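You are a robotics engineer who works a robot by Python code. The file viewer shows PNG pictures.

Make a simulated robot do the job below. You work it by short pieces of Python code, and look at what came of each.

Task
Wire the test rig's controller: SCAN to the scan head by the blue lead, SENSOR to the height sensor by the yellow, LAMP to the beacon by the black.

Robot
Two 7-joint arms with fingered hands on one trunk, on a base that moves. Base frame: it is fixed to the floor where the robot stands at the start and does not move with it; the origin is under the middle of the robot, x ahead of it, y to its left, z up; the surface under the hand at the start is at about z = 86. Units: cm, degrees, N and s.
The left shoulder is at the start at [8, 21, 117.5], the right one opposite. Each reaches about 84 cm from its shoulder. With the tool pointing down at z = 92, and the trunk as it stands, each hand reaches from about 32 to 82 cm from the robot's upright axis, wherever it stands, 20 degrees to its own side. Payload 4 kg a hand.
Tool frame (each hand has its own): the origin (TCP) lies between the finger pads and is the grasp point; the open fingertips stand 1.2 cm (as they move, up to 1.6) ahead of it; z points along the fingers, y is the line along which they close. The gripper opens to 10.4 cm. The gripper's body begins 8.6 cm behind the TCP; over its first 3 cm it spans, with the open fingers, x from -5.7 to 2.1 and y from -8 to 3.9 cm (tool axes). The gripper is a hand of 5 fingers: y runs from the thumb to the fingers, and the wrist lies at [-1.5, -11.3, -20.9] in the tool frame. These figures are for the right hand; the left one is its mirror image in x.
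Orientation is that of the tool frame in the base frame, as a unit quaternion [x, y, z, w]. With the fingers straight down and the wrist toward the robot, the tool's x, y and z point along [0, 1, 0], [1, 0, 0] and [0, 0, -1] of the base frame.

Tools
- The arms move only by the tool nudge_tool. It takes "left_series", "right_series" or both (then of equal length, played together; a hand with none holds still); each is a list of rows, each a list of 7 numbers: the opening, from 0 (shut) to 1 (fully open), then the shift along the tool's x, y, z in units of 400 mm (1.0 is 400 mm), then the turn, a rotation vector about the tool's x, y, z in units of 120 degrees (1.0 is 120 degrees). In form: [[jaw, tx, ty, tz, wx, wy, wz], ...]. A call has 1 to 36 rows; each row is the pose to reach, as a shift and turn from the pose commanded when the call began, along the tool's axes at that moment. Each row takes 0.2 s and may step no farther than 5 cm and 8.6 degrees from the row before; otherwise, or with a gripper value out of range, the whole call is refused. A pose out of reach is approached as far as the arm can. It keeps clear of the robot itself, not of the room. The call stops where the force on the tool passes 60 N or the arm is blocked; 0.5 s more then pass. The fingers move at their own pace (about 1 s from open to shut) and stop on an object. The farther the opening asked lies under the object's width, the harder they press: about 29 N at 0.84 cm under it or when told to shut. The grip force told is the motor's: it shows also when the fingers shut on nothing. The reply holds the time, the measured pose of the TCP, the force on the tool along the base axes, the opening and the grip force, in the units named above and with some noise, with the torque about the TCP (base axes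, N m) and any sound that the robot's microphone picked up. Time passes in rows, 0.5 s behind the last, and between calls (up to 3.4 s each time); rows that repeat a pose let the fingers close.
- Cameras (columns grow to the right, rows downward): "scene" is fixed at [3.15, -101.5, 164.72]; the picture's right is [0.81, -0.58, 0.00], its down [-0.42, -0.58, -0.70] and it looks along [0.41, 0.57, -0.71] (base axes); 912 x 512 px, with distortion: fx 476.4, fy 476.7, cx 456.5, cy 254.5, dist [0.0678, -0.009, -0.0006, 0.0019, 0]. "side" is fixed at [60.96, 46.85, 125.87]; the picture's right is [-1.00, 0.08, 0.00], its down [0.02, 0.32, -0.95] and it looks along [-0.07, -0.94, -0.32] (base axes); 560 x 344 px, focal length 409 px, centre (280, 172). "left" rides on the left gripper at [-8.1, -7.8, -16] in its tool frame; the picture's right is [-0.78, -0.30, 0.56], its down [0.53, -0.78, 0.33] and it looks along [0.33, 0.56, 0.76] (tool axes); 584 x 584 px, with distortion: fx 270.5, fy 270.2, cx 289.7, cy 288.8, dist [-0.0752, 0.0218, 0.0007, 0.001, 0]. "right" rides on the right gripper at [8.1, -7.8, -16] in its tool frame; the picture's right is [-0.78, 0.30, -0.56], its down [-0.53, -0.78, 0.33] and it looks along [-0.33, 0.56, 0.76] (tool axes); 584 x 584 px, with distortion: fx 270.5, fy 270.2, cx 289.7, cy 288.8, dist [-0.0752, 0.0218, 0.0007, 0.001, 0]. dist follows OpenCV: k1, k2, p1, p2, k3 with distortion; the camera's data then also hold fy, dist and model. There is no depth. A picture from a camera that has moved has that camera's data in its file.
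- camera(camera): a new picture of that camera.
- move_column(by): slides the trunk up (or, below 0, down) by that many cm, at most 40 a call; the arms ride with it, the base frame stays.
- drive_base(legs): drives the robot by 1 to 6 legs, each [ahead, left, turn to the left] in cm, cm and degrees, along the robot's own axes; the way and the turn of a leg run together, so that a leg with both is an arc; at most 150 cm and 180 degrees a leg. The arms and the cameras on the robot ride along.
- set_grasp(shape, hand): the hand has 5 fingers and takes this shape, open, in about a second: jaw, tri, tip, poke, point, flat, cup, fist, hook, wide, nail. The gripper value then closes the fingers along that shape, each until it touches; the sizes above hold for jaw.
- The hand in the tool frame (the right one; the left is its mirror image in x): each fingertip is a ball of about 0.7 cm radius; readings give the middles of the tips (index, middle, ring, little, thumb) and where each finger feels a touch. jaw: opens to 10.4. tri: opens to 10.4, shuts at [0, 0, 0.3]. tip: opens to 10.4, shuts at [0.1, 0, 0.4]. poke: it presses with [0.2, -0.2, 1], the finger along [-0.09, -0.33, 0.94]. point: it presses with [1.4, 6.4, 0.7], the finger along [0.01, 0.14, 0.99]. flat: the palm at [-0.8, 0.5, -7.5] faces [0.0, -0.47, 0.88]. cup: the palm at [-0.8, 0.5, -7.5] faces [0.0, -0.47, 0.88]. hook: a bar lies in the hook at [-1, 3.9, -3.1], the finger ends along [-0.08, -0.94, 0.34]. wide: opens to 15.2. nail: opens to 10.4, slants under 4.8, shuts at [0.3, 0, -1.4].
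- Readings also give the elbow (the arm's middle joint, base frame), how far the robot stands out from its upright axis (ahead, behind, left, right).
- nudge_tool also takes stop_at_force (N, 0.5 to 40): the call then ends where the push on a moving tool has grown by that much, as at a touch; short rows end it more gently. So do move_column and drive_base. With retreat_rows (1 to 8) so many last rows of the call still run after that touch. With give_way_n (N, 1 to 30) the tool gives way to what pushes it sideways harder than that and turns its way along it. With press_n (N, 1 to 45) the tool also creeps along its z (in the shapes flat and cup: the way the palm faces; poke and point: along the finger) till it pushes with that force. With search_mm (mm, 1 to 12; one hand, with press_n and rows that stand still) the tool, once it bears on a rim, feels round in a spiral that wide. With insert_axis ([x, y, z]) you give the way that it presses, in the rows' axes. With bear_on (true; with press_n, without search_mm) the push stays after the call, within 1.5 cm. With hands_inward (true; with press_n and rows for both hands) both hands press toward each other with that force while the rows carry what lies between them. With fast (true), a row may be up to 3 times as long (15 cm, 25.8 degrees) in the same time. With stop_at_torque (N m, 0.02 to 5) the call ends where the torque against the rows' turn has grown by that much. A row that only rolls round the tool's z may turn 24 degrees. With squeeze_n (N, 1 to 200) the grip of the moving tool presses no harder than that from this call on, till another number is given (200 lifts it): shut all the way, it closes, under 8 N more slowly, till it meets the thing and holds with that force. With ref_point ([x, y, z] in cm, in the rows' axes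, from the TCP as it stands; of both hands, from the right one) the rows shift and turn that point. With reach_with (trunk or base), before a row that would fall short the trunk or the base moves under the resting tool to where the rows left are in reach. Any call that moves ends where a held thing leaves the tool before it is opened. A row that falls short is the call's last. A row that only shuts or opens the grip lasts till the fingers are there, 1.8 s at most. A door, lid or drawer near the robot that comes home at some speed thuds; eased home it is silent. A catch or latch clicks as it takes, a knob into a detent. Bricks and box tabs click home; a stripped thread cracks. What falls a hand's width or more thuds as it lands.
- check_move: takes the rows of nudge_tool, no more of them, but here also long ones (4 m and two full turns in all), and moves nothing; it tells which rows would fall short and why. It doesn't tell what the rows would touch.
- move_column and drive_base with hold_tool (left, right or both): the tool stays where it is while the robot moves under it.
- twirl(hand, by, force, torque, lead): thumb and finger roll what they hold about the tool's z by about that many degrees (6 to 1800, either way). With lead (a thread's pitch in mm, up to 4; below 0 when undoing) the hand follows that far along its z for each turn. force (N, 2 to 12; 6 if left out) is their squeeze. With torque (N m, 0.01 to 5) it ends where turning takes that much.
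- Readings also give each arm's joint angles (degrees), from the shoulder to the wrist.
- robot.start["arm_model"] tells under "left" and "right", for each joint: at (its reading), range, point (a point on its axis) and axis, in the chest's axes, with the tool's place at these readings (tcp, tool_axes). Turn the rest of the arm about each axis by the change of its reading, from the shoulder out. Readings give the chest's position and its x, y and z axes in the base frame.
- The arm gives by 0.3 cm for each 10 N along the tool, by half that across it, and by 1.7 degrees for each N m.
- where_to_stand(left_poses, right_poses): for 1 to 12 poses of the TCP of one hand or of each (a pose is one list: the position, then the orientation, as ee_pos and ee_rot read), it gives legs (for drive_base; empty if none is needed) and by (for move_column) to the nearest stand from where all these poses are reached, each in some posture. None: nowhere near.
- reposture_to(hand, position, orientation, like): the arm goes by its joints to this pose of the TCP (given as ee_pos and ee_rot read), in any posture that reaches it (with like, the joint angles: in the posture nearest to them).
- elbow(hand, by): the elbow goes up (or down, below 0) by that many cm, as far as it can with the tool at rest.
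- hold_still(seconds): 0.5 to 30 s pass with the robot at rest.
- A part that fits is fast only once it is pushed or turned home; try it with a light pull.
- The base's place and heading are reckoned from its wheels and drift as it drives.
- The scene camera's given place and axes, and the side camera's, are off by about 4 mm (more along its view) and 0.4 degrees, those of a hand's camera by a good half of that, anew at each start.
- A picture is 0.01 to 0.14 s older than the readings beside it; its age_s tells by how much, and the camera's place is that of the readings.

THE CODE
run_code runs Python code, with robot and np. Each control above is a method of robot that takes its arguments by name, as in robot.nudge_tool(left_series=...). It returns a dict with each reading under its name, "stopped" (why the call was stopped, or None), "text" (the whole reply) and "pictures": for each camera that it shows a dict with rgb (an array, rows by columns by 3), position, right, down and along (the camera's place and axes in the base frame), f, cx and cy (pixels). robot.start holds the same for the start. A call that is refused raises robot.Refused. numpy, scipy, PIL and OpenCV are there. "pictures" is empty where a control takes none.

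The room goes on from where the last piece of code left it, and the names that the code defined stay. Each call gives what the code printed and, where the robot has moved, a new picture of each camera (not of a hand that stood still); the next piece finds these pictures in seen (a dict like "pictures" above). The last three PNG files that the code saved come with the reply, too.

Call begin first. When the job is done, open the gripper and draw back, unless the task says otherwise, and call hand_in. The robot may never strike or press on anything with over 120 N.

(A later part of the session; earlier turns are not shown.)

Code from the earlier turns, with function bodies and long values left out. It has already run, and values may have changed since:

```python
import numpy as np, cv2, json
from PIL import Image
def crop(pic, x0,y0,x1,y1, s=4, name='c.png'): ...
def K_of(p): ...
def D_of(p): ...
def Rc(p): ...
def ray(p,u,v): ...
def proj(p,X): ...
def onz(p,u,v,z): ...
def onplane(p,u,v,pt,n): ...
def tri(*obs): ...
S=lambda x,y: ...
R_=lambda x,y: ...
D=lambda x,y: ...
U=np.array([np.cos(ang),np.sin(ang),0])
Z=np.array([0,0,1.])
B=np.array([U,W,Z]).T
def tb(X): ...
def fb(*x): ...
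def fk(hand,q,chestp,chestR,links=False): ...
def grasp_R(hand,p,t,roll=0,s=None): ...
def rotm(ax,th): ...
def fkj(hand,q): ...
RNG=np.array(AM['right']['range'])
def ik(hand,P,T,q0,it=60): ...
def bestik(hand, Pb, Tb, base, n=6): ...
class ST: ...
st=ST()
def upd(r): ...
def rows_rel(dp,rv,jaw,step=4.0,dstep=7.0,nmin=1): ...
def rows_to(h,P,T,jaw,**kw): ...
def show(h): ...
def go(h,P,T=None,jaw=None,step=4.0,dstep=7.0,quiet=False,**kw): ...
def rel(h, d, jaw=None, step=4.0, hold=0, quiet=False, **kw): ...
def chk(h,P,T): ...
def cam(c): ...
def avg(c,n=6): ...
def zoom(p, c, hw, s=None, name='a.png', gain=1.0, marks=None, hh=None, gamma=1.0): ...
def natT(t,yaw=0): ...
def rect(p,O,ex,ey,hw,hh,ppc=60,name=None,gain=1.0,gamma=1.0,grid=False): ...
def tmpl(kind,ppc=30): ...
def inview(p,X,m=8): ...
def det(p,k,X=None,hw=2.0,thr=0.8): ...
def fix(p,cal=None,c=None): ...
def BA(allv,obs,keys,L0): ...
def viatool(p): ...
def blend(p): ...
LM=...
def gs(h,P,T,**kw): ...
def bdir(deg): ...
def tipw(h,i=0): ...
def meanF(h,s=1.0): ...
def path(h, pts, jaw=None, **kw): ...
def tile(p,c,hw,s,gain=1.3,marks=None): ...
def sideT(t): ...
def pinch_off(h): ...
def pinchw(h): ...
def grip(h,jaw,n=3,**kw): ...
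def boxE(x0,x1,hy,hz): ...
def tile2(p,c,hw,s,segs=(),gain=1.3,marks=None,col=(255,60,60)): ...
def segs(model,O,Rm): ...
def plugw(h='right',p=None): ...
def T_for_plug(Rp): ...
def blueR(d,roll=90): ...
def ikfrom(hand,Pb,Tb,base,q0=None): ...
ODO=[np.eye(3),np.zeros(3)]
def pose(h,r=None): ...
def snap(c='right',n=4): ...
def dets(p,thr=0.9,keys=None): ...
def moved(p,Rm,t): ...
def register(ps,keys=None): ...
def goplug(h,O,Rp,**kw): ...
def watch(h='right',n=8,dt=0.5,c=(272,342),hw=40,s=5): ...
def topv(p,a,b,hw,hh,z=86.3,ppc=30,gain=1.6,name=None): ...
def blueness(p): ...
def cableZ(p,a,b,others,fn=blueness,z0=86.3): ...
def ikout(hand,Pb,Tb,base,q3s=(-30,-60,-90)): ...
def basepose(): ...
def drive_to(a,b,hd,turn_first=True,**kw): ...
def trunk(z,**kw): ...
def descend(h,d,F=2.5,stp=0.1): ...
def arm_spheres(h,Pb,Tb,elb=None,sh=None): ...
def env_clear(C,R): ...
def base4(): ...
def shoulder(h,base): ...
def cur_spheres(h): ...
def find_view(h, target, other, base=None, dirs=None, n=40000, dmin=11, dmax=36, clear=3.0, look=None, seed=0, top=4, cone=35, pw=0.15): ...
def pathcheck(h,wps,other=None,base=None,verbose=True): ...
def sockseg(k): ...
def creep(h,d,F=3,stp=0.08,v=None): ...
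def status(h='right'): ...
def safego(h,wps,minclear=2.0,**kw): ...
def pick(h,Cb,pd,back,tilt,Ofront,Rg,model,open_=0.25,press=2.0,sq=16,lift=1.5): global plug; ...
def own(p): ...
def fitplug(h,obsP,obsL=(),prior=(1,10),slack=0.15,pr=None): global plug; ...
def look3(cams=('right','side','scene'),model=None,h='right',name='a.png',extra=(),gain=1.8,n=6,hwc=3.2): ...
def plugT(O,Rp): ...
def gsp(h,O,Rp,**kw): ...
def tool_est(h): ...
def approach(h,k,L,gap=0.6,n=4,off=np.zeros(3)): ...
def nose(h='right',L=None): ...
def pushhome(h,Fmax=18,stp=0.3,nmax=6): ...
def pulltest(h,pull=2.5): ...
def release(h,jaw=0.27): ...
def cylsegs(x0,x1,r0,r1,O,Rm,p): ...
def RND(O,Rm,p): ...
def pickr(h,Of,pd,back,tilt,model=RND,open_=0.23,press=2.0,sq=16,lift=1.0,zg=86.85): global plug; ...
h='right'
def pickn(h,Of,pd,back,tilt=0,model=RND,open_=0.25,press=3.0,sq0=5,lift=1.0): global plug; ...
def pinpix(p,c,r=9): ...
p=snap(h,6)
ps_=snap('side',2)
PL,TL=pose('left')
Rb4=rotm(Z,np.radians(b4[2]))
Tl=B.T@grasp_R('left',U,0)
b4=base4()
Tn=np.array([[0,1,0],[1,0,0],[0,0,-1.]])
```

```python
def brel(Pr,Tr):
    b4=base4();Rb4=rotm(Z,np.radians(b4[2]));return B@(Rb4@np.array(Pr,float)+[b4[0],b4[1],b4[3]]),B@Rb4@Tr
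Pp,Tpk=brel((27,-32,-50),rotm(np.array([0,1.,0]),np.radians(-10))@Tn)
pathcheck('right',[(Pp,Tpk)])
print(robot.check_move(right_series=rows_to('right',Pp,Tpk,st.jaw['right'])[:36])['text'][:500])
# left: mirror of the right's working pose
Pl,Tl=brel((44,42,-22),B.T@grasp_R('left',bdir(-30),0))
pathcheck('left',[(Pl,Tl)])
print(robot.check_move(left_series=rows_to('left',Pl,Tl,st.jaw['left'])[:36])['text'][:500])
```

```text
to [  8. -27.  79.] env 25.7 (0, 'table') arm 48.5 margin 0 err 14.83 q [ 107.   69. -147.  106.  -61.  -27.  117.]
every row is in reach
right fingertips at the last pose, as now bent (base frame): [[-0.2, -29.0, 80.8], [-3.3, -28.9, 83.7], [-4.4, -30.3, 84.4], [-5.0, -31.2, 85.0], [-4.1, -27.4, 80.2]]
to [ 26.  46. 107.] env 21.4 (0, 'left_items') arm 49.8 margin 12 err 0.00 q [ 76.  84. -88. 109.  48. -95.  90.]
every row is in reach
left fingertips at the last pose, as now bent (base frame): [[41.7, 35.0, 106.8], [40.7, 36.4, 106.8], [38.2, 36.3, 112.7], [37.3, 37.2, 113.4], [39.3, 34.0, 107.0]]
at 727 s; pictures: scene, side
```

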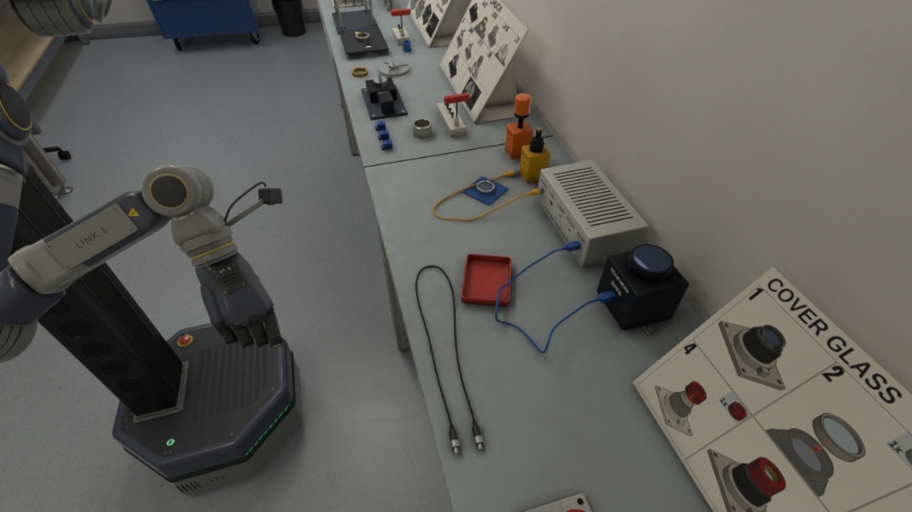

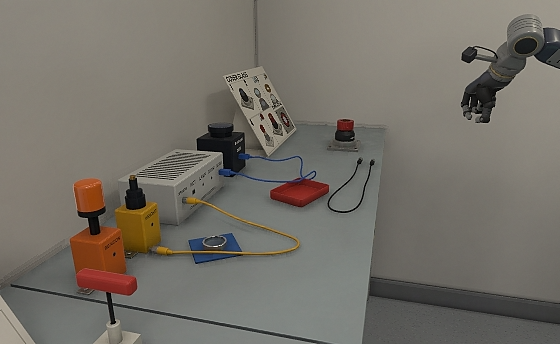

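```python
go('right',Pp,Tpk);print(st.r['stands out'])
Pl,Tl=brel((44,42,-22),B.T@grasp_R('left',bdir(-10),0))
go('left',Pl,Tl);h='left'
upd(robot.set_grasp(shape='nail',hand='left'));grip('left',0.25,n=4,squeeze_n=5)
drive_to(-10,-33,-20);print(st.r['stands out']);show('left');show('right')
```

```text
right bench [  8.02 -27.54  78.81] F [-0.06 -0.44  0.1 ] w 2.8 g 0.0 q [73.4, -28.5, 0.2, 102.4, 50.2, -67.1, -91.2] elb [-15.23  -0.41 104.27]
   err 0.41 cm 0.6 deg
[37.5, 27.0, 55.9, 38.5]
left bench [ 26.02  46.47 107.34] F [ 0.22  0.29 -0.5 ] w 1.22 g 0.1 q [68.5, 89.8, -92.4, 103.6, 54.9, -103.1, 111.9] elb [ -0.24  54.5  129.33]
   err 0.32 cm 0.2 deg
w 2.54 g 0.2 tips [-0.14, 1.98, -1.26] [0.85, -0.42, -4.7] [-0.23, -2.06, -1.49] touch None F [ 0.1   0.04 -0.12]
base [-10.   -32.45 -20.38] chest z 129.53
[47.2, 27.0, 56.1, 38.5]
left bench [ 45.89  -8.77 107.21] F [-0.52  0.56  0.4 ] w 2.54 g 0.2 q [68.6, 89.7, -92.4, 103.7, 54.9, -103.0, 111.9] elb [ 23.55   7.36 129.32]
right bench [  3.46 -72.04  78.75] F [0.56 0.52 0.2 ] w 2.8 g 0.1 q [73.9, -28.5, 0.2, 101.7, 50.4, -66.9, -92.0] elb [ -9.45 -38.51 103.88]
at 742 s; pictures: scene, right, left, side
```

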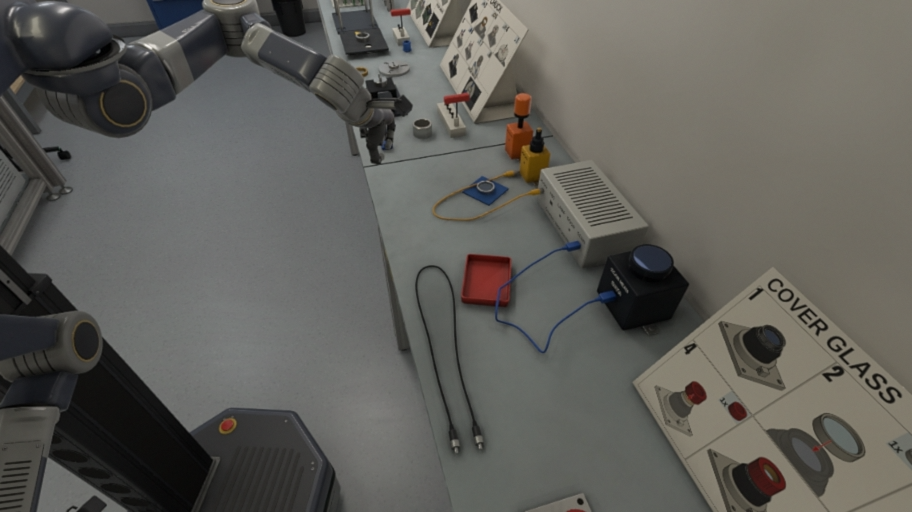

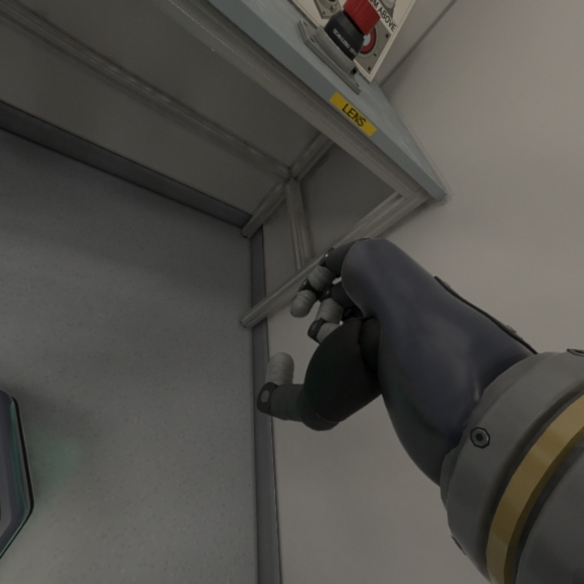

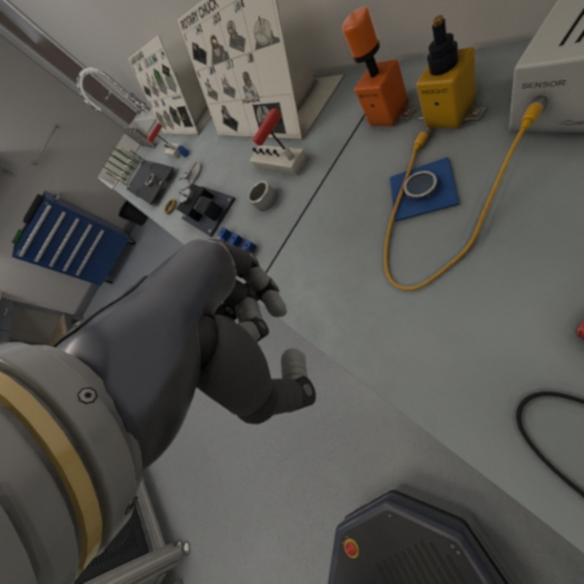

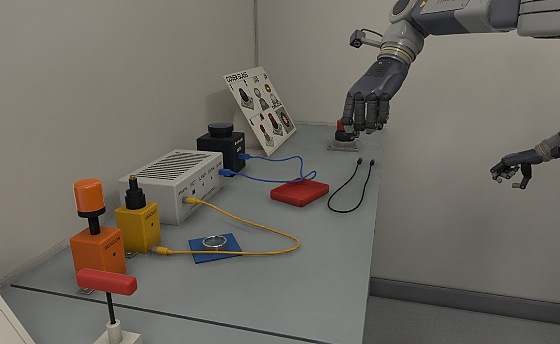

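```python
r=upd(robot.elbow(hand='right',by=6));show('right');print(st.r['stands out'],r['text'][:200])
drive_to(11.5,-33,-20);show('left');show('right')
p=gs(h,fb(66,-3,98),grasp_R(h,bdir(-12),0))
register([p],keys=['HEIGHT','BEACON','NET','LAMP'])
p=snap(h,6);topv(p,79,2,7,7,z=86.78,ppc=60,name='b.png');print(basepose())
```

```text
right bench [  3.45 -72.06  78.78] F [0.16 0.16 0.  ] w 2.8 g 0.0 q [106.5, -30.7, -15.1, 101.8, 40.8, -78.5, -103.8] elb [ -1.06 -41.01 104.33]
[47.2, 27.0, 56.2, 38.5] time: 743.8
left_ee_pos: [40.01, -24.0, 107.26]
left_ee_rot: [0.428, 0.904, 0.001, 0.001]
left_wrist_force: [0.3, 0.6, 0.1]
left_moment: [0.01, 0.02, 0.0]
left_width: 2.54
left_gripper_force: 0.0
left
base [ 10.82 -33.41 -20.68] chest z 129.52
left bench [ 67.23  -9.37 107.17] F [-0.3  -0.64 -1.1 ] w 2.54 g 0.0 q [68.5, 89.7, -92.4, 103.6, 54.9, -103.0, 111.9] elb [ 44.52   6.94 129.6 ]
right bench [ 25.08 -72.75  78.82] F [ 0.79  0.17 -0.2 ] w 2.8 g 0.1 q [106.4, -30.7, -15.2, 101.7, 40.8, -78.4, -103.7] elb [ 20.57 -41.96 104.92]
left bench [66.09 -2.91 97.96] F [-0.19 -0.07 -0.2 ] w 2.54 g 0.1 q [72.8, 79.1, -102.4, 94.7, 46.7, -99.6, 123.2] elb [ 42.27   8.02 124.44]
reg [ 0.57  0.35  0.53 -0.  ] rms 0.060246501521786885 [['HEIGHT', 'BEACON']]
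(np.float64(11.562548052081013), np.float64(-33.72795531243057), np.float64(-20.15867147892935))
at 747 s; pictures: scene, right, left, side, b.png
```

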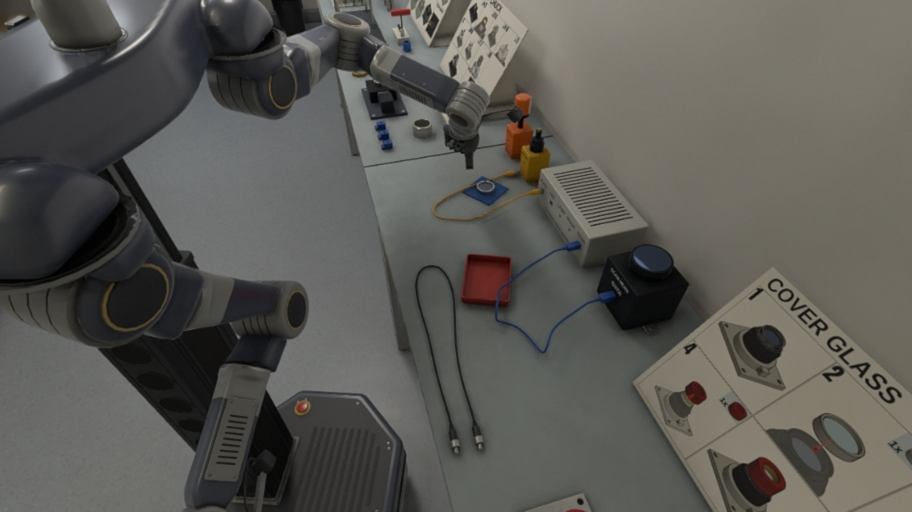

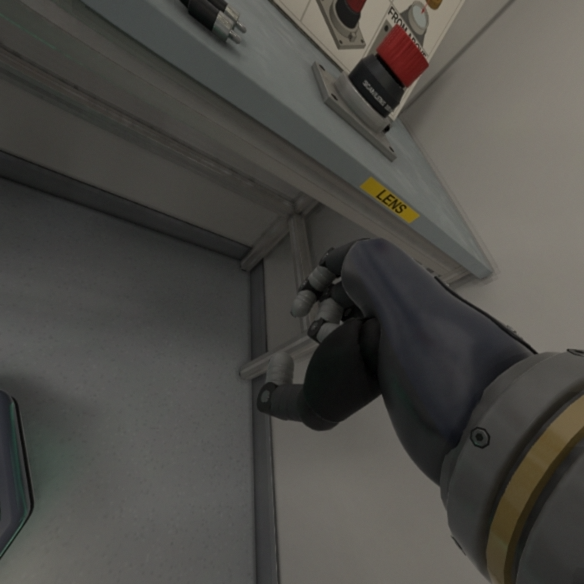

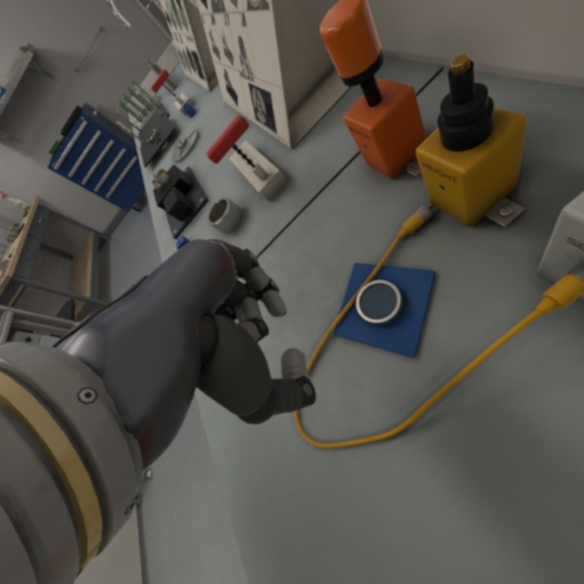

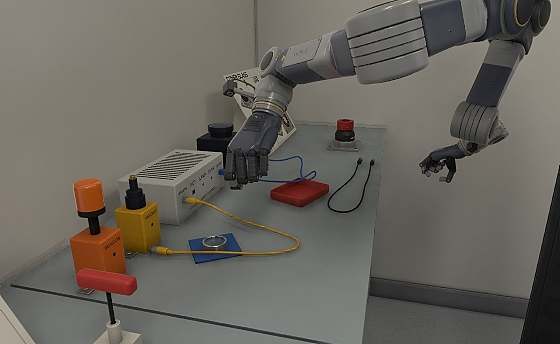

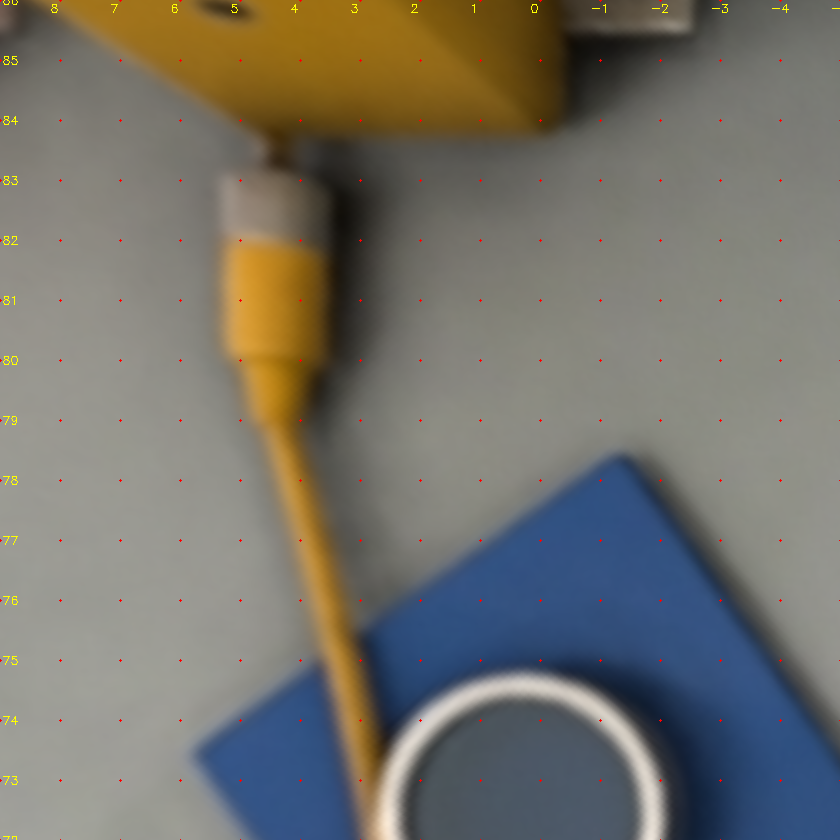

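```python
Tl=grasp_R(h,U,0)
pa=gs(h,fb(70,0,94),grasp_R(h,bdir(-8),0));pb=gs(h,fb(72.5,4.3,91),Tl)
register([pa,pb],keys=['HEIGHT','BEACON'])
p=snap(h,6);topv(p,80,3,5,5,z=86.78,ppc=70,name='b.png')
Image.fromarray(np.hstack([tile2(p,LM[k],25,10,sockseg(k),gain=1.5) for k in('HEIGHT','BEACON')])).save('c.png')
pathcheck(h,[(fb(80.7,4.3,89),Tl),(fb(80.7,4.3,85.2),Tl),(fb(81.5,2.5,89.5),Tl)])
for Pb in[(80.7,4.3,85.2),(81.5,2.5,89.5)]:
    C_,R_=arm_spheres(h,np.array(Pb),B.T@Tl)
    print([(i,round(float(env_clear(C_[i:i+1],R_[i:i+1])[0]),1),env_clear(C_[i:i+1],R_[i:i+1])[1][1]) for i in range(1,11)])
```

```text
left bench [69.83 -0.13 93.96] F [ 0.   0.  -0.5] w 2.54 g 0.0 q [69.7, 75.7, -103.6, 81.0, 45.2, -92.9, 120.5] elb [ 43.41   6.56 122.79]
left bench [72.42  4.31 91.19] F [0.06 0.13 0.5 ] w 2.54 g 0.0 q [66.2, 73.7, -102.9, 65.5, 46.2, -88.3, 118.7] elb [ 44.44   5.3  121.57]
reg [-0.07 -0.04  0.    0.  ] rms 4.775740354627168e-11 [['HEIGHT'], []]
to [81.  4. 89.] env 0.3 (0, 'pad') arm 26.1 margin 25 err 0.00 q [ 45.  71. -95.  27.  47. -77. 105.]
to [81.  4. 85.] env -1.7 (0, 'table') arm 25.1 margin 15 err 0.00 q [ 39.  67. -92.  17.  45. -71. 103.]
to [82.  2. 90.] env -0.4 (0, 'table') arm 25.4 margin 20 err 0.00 q [ 42.  70. -90.  25.  44. -79. 105.]
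[(1, -1.0, 'pad'), (2, 0.4, 'pad'), (3, 0.8, 'pad'), (4, 0.9, 'hs'), (5, 0.7, 'hs'), (6, 1.3, 'hs'), (7, 2.2, 'hs2'), (8, 5.3, 'ctl'), (9, 2.3, 'hs2'), (10, 3.9, 'hs2')]
[(1, 0.7, 'hs'), (2, 3.3, 'hs'), (3, 0.8, 'hs'), (4, 1.2, 'hs'), (5, 1.1, 'hs2'), (6, 1.3, 'hs2'), (7, 3.8, 'hs2'), (8, 8.7, 'hs2'), (9, 6.0, 'wall'), (10, 7.9, 'hs2')]
at 750 s; pictures: scene, left, side, b.png, c.png
```

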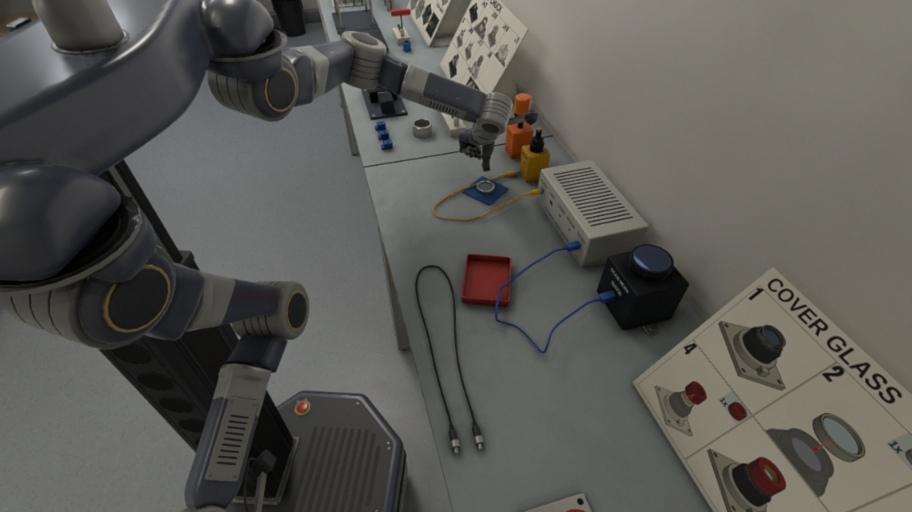

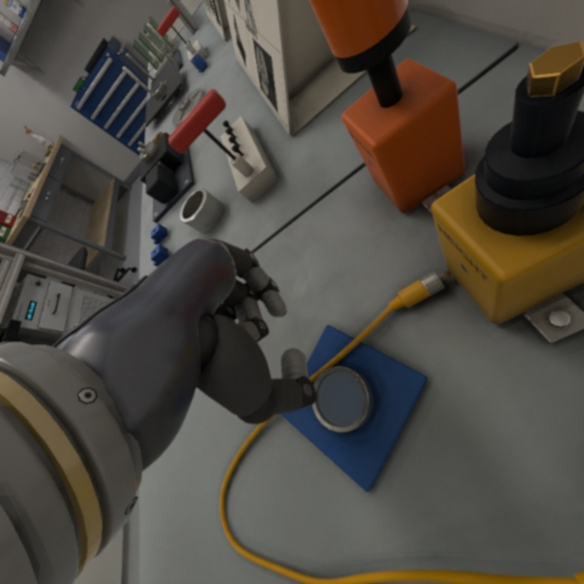

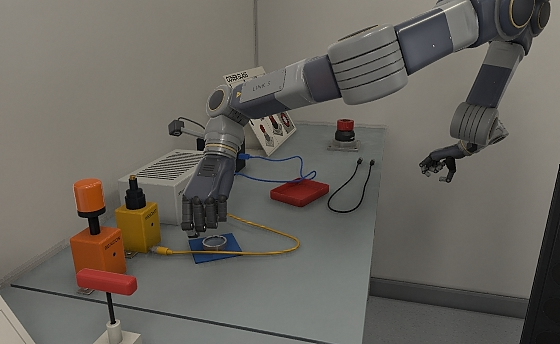

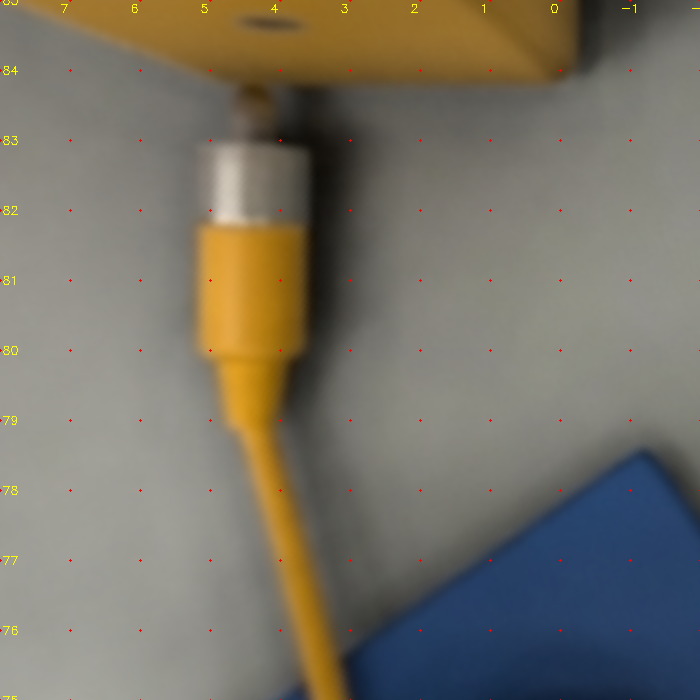

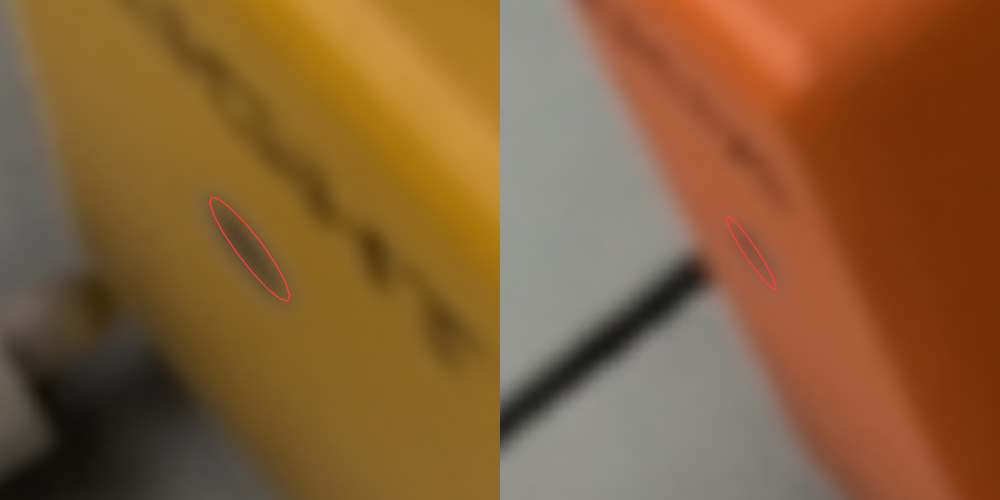

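```python
trunk(125,hold_tool='left');show(h)
go(h,fb(78,4.35,89.5),Tl,quiet=True,stop_at_force=6)
p=snap(h,4);topv(p,81,4,4,4,z=86.78,ppc=70,name='c.png')
go(h,fb(80.65,4.35,88.2),Tl,step=0.6,stop_at_force=5)
Y2=fb(82.9,4.35,86.78);pd=bdir(-1)
p=snap(h,4);Image.fromarray(tile2(p,Y2-U,50,7,RND(Y2,blueR(pd,90),p),gain=1.8)).save('a.png')
```

```text
chest z 125.21
left bench [72.52  4.11 91.37] F [ 0.15  0.48 -0.4 ] w 2.54 g 0.1 q [67.7, 77.9, -100.2, 69.7, 48.5, -92.7, 117.2] elb [ 44.55   5.96 119.05]
left bench [80.85  4.39 88.06] F [-0.19 -0.07  0.7 ] w 2.54 g 0.0 q [48.9, 74.4, -95.9, 36.0, 48.5, -82.1, 106.3] elb [ 50.24  -1.64 117.42]
   err 0.24 cm 0.2 deg
at 756 s; pictures: scene, right, left, side, c.png, a.png
```

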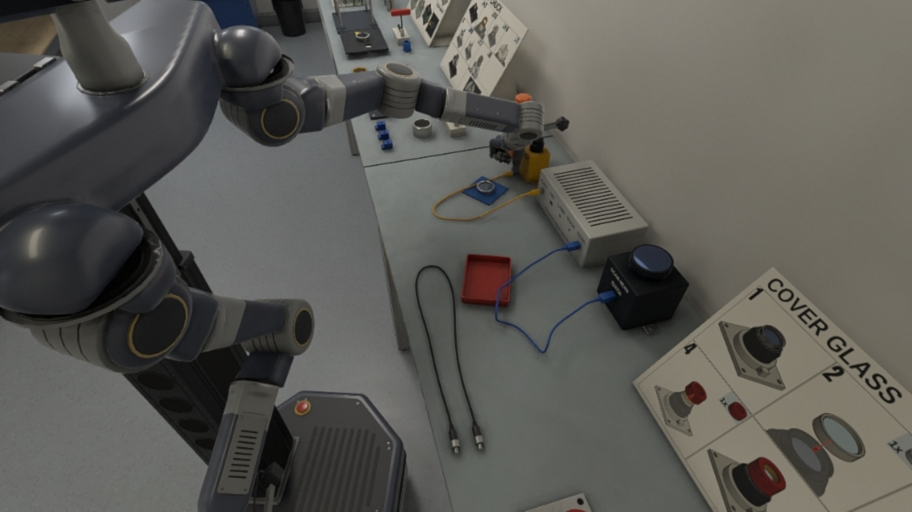

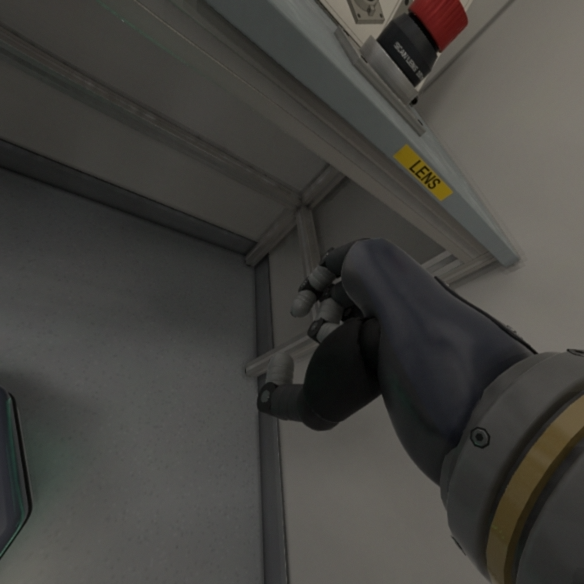

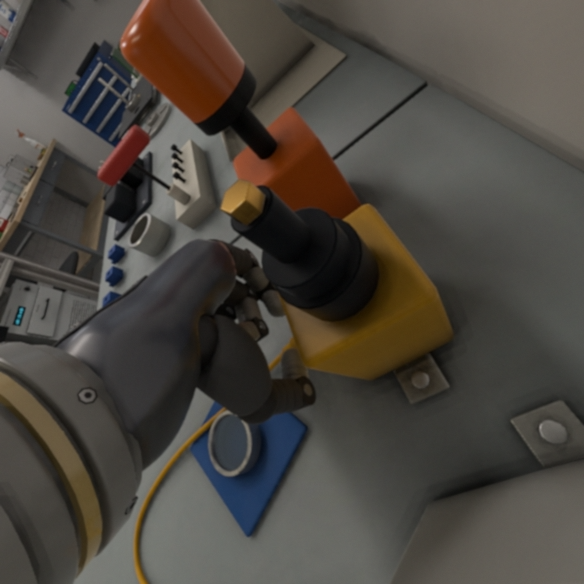

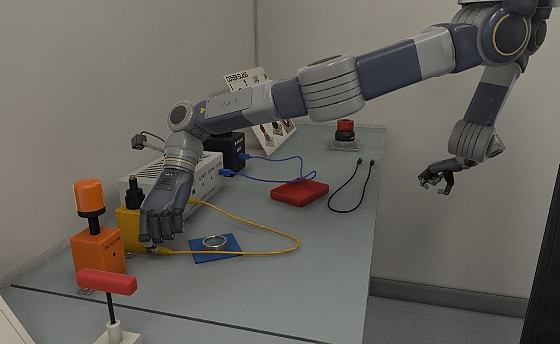

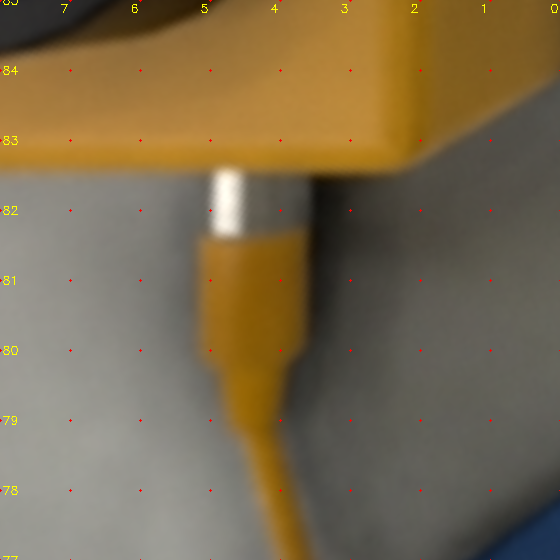

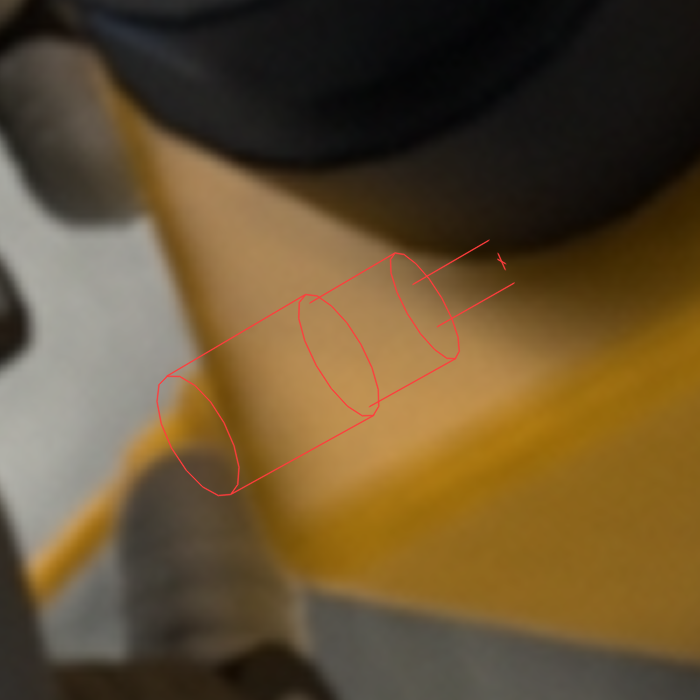

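```python
pickn(h,Y2,pd,1.95,lift=0.5)
grip(h,0,n=3,squeeze_n=7)
rel(h,[-1.5,0,0.7],step=0.3,quiet=True,stop_at_force=4)
rel(h,[-5.5,0,4.2],step=0.6,stop_at_force=4)
print(st.r['left_touch'])
ps=look3(('left','side','scene'),RND,h='left',gain=1.6,n=8)
```

```text
err [-0.15 -0.02  0.02]
w 2.74 g 0.1 tips [-0.27, 2.07, -1.39] [0.85, -0.42, -4.7] [-0.23, -2.1, -1.54] touch [[-0.58, 1.63, -0.66], None, None, None, None] F [-0.4   0.32  1.87]
left bench [80.73  4.18 85.07] F [-0.12 -0.26  3.1 ] w 2.74 g 0.1 q [47.7, 72.1, -98.4, 33.4, 48.9, -78.3, 107.6] elb [ 50.45  -1.96 115.98]
w 1.11 g 5.1 tips [-0.34, 1.11, -1.55] [0.89, -0.4, -5.47] [-0.23, -1.3, -1.53] touch [[-0.45, 1.02, -1.25], None, None, None, [-0.23, -0.8, -1.46]] F [-0.01  0.38  2.87]
left bench [80.72  4.16 85.04] F [-0.58 -1.05  3.7 ] w 1.11 g 5.1 q [47.7, 72.1, -98.4, 33.4, 48.9, -78.2, 107.6] elb [ 50.45  -1.96 115.98]
[-2.19  0.22 -1.73]
[-0.11  0.08 -0.19] [[-0.33, 1.2, -1.34], [0.96, -0.34, -5.73], [2.51, -0.57, -6.4], [3.68, -0.59, -6.86], [-0.23, -1.3, -1.53]] [[-0.36, 0.62, -1.4], None, None, None, [-0.19, -0.8, -1.68]]
w 0.9 g 7.0 tips [-0.27, 1.05, -1.5] [0.93, -0.33, -5.79] [-0.33, -1.44, -1.5] touch [[-0.41, 0.58, -1.38], None, None, None, [-0.28, -0.8, -1.51]] F [ 0.02  0.07 -0.17]
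left bench [73.66  4.17 90.44] F [-0.01  0.32 -1.2 ] w 0.9 g 6.9 q [65.7, 76.8, -99.8, 65.9, 47.4, -90.9, 116.0] elb [ 44.95   5.37 118.46]
[[-0.37, 0.61, -1.47], None, None, None, [-0.34, -0.79, -1.5]]
at 771 s; pictures: scene, left, side, b.png, a.png
```

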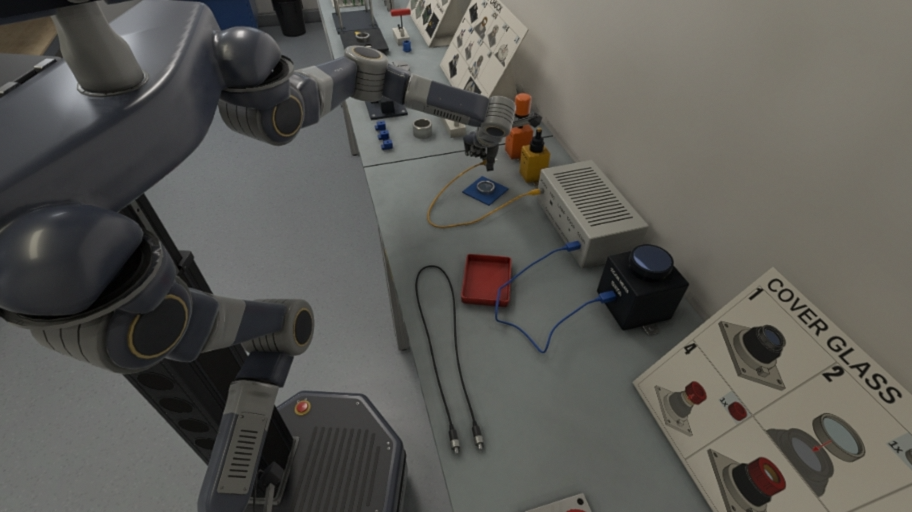

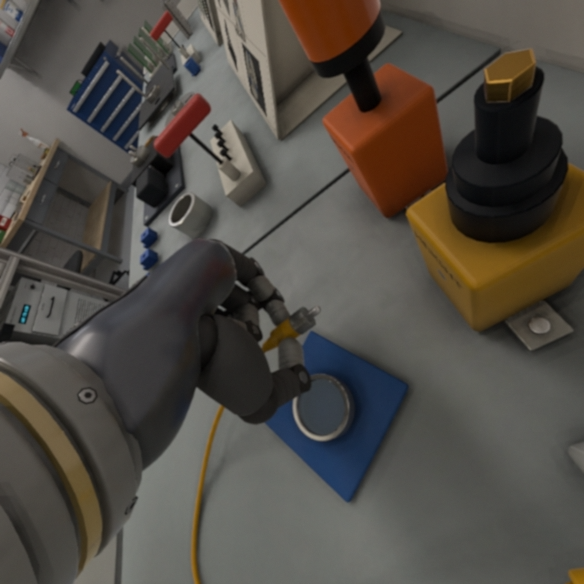

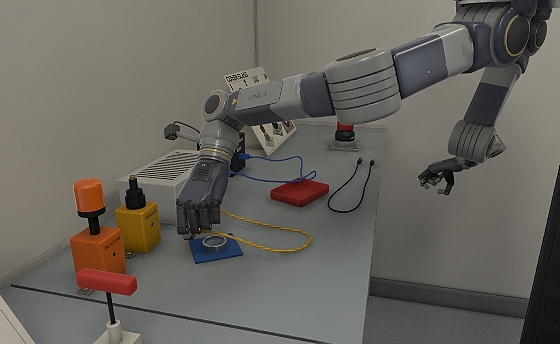

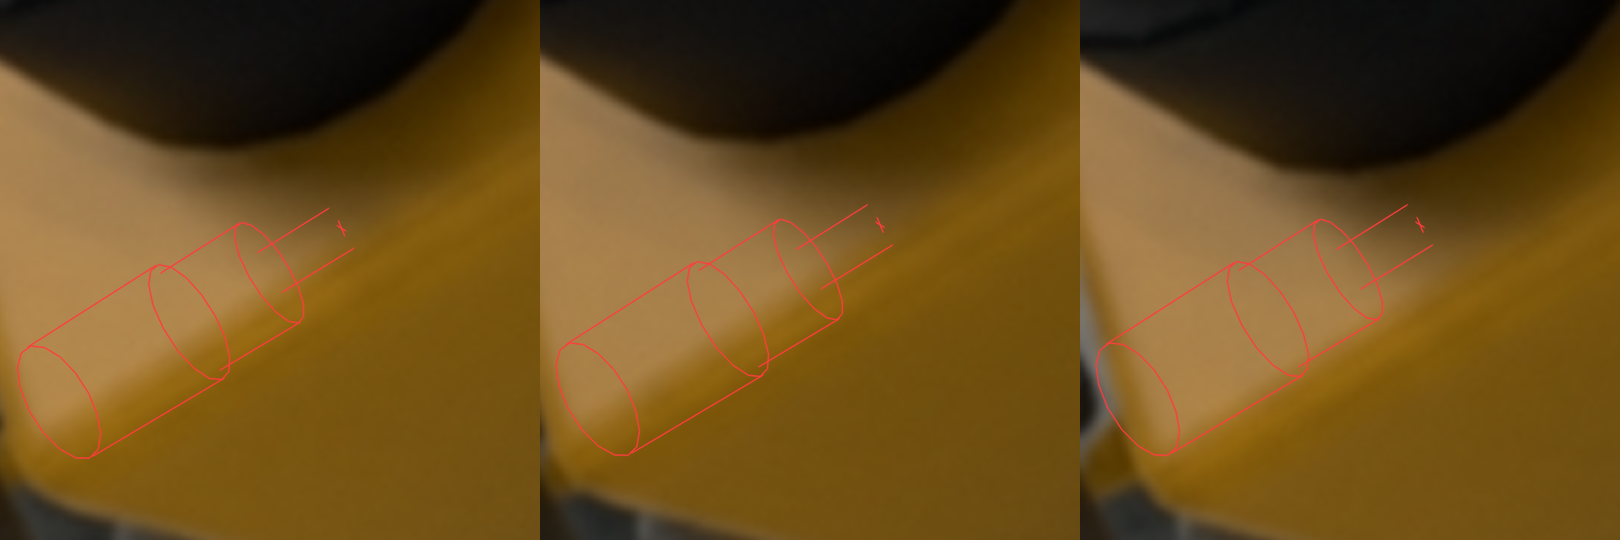

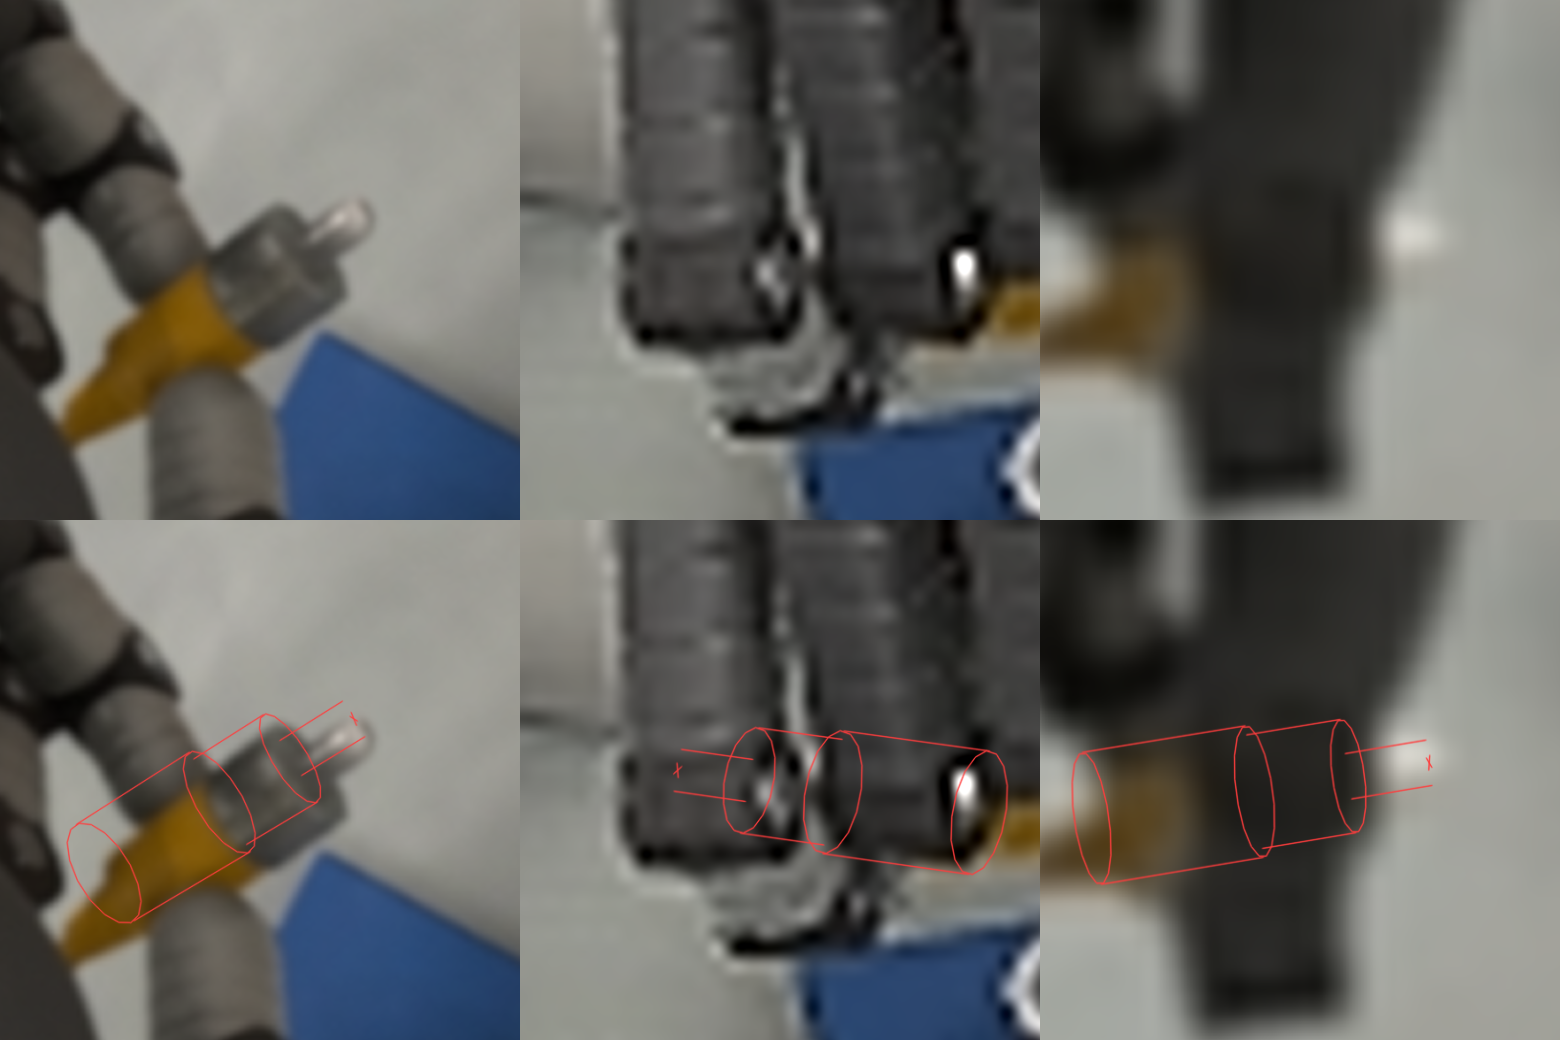

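```python
O0=fb(73,4,95.5)
d_=bdir(10)
for roll in(25,35):
    Rm_=rotm(d_,np.radians(roll))@blueR(d_,90);P1,T1=plugT(O0,Rm_);print(roll,tb(T1[:,2]));pathcheck(h,[(P1,T1)])
Rm_=rotm(d_,np.radians(33))@blueR(d_,90)
goplug(h,O0,blueR(U,90),step=0.8,quiet=True)
if safego(h,[plugT(O0,Rm_)],step=1.0,dstep=3):
    upd(robot.hold_still(seconds=0.7));ps=look3(('left','side','scene'),RND,h='left',gain=1.6,n=8)
```

```text
25 [-0.07  0.42 -0.9 ]
to [71.  4. 94.] env 1.9 (0, 'pad') arm 28.1 margin 5 err 0.00 q [  52.   79. -111.   61.   44. -110.  133.]
35 [-0.09  0.57 -0.82]
to [71.  4. 94.] env 1.7 (0, 'pad') arm 27.4 margin 1 err 0.00 q [  47.   76. -115.   56.   41. -114.  134.]
left bench [70.84  4.45 94.05] F [-0.55  0.65  1.  ] w 0.88 g 7.0 q [49.8, 75.3, -111.4, 58.9, 37.2, -115.2, 133.0] elb [ 50.44  -0.94 118.32]
at 777 s; pictures: scene, left, side, a.png
```

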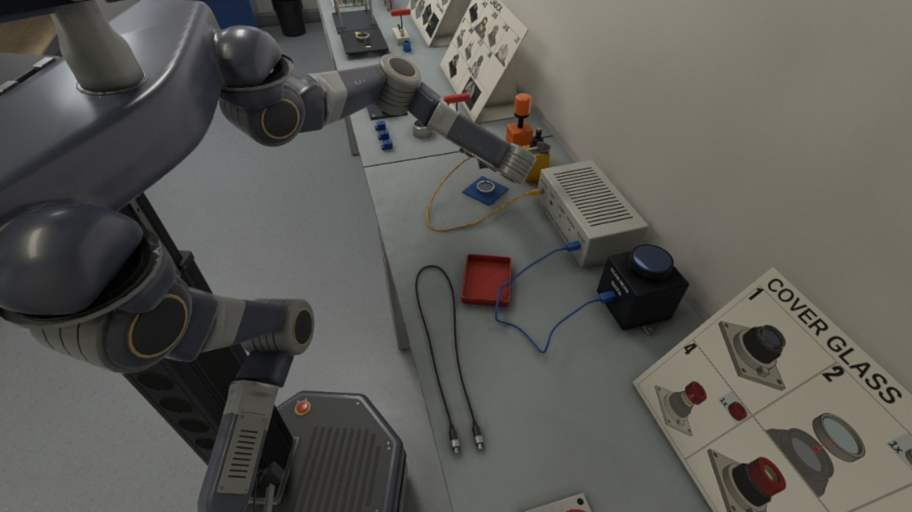

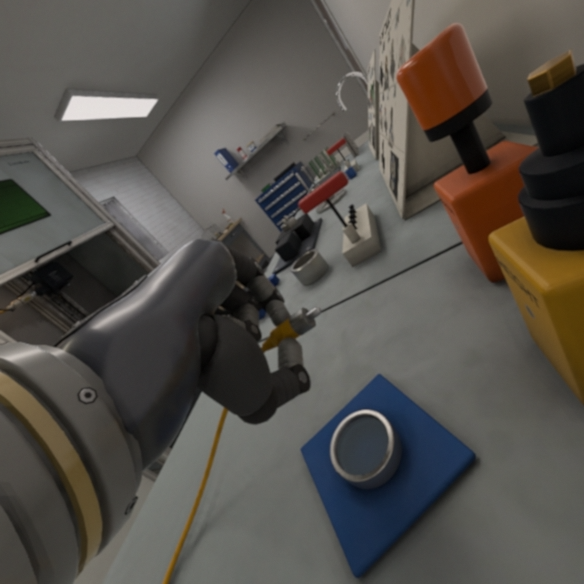

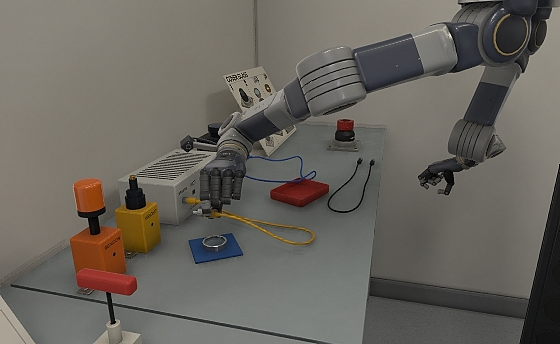

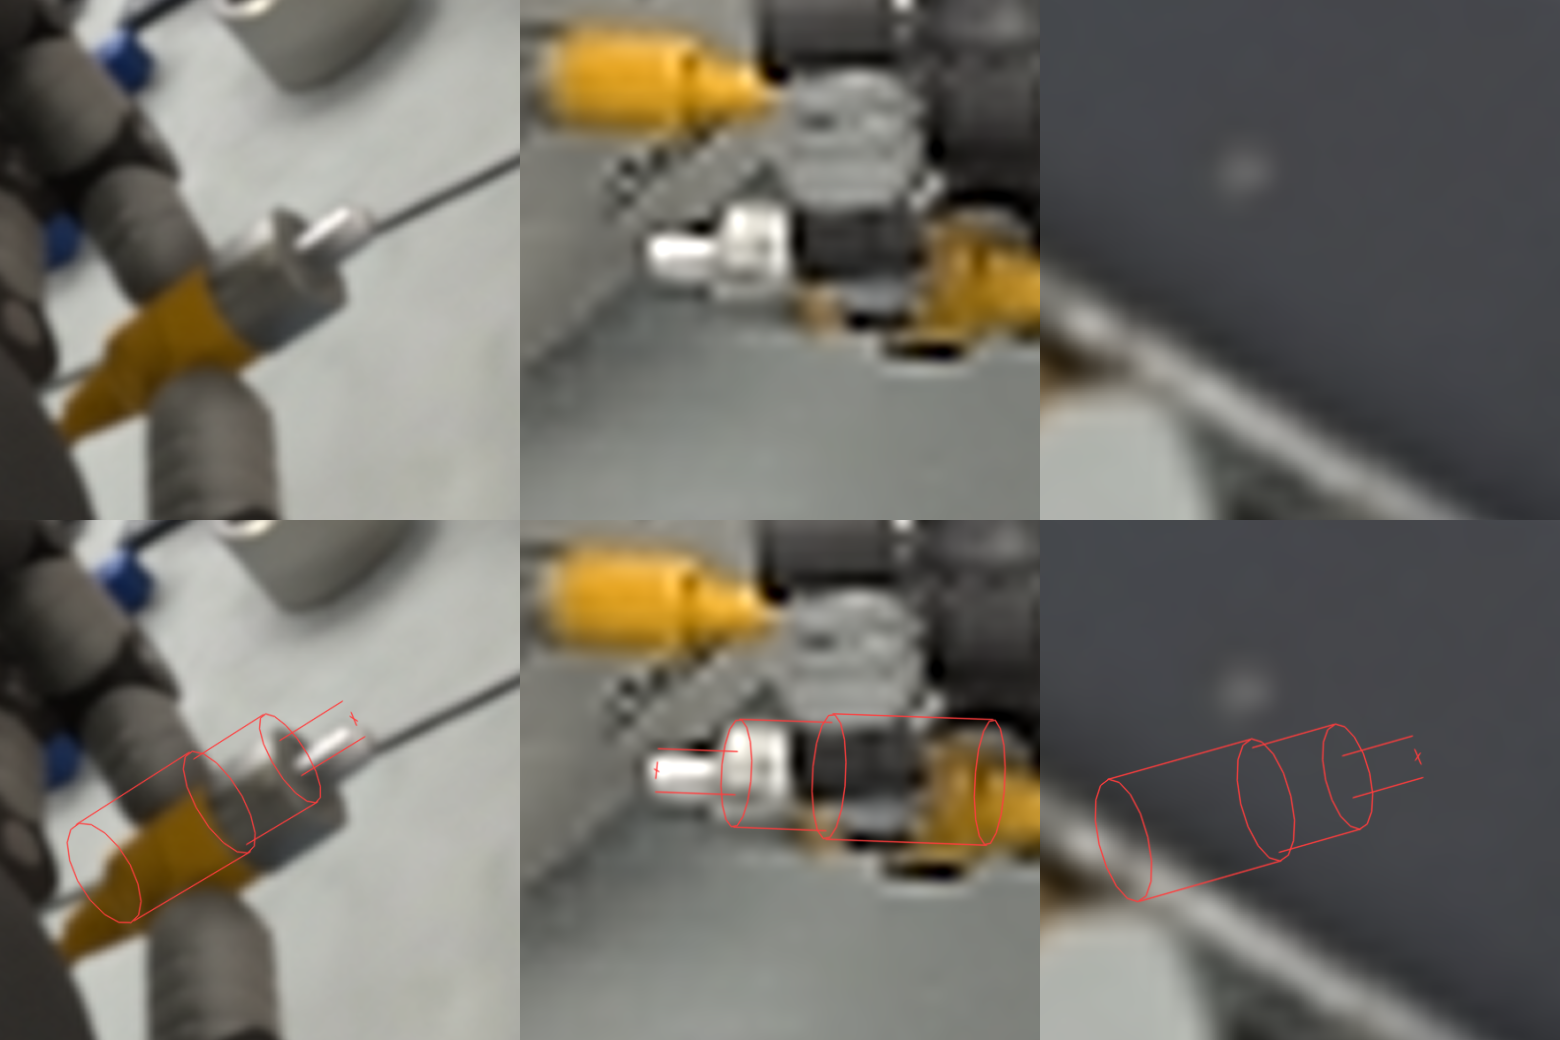

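```python
pr=own(ps[0]);psd=ps[1]
zr=zoom(pr,np.array([292.,330.]),38,11,'a.png',1.7)
zs=zoom(psd,plugw(h)[0]-U*1.5,24,20,'b.png',1.4,hh=16)
```

```text
a.png origin 254 292 scale 11
b.png origin 182 196 scale 20
at 777 s; pictures: a.png, b.png
```

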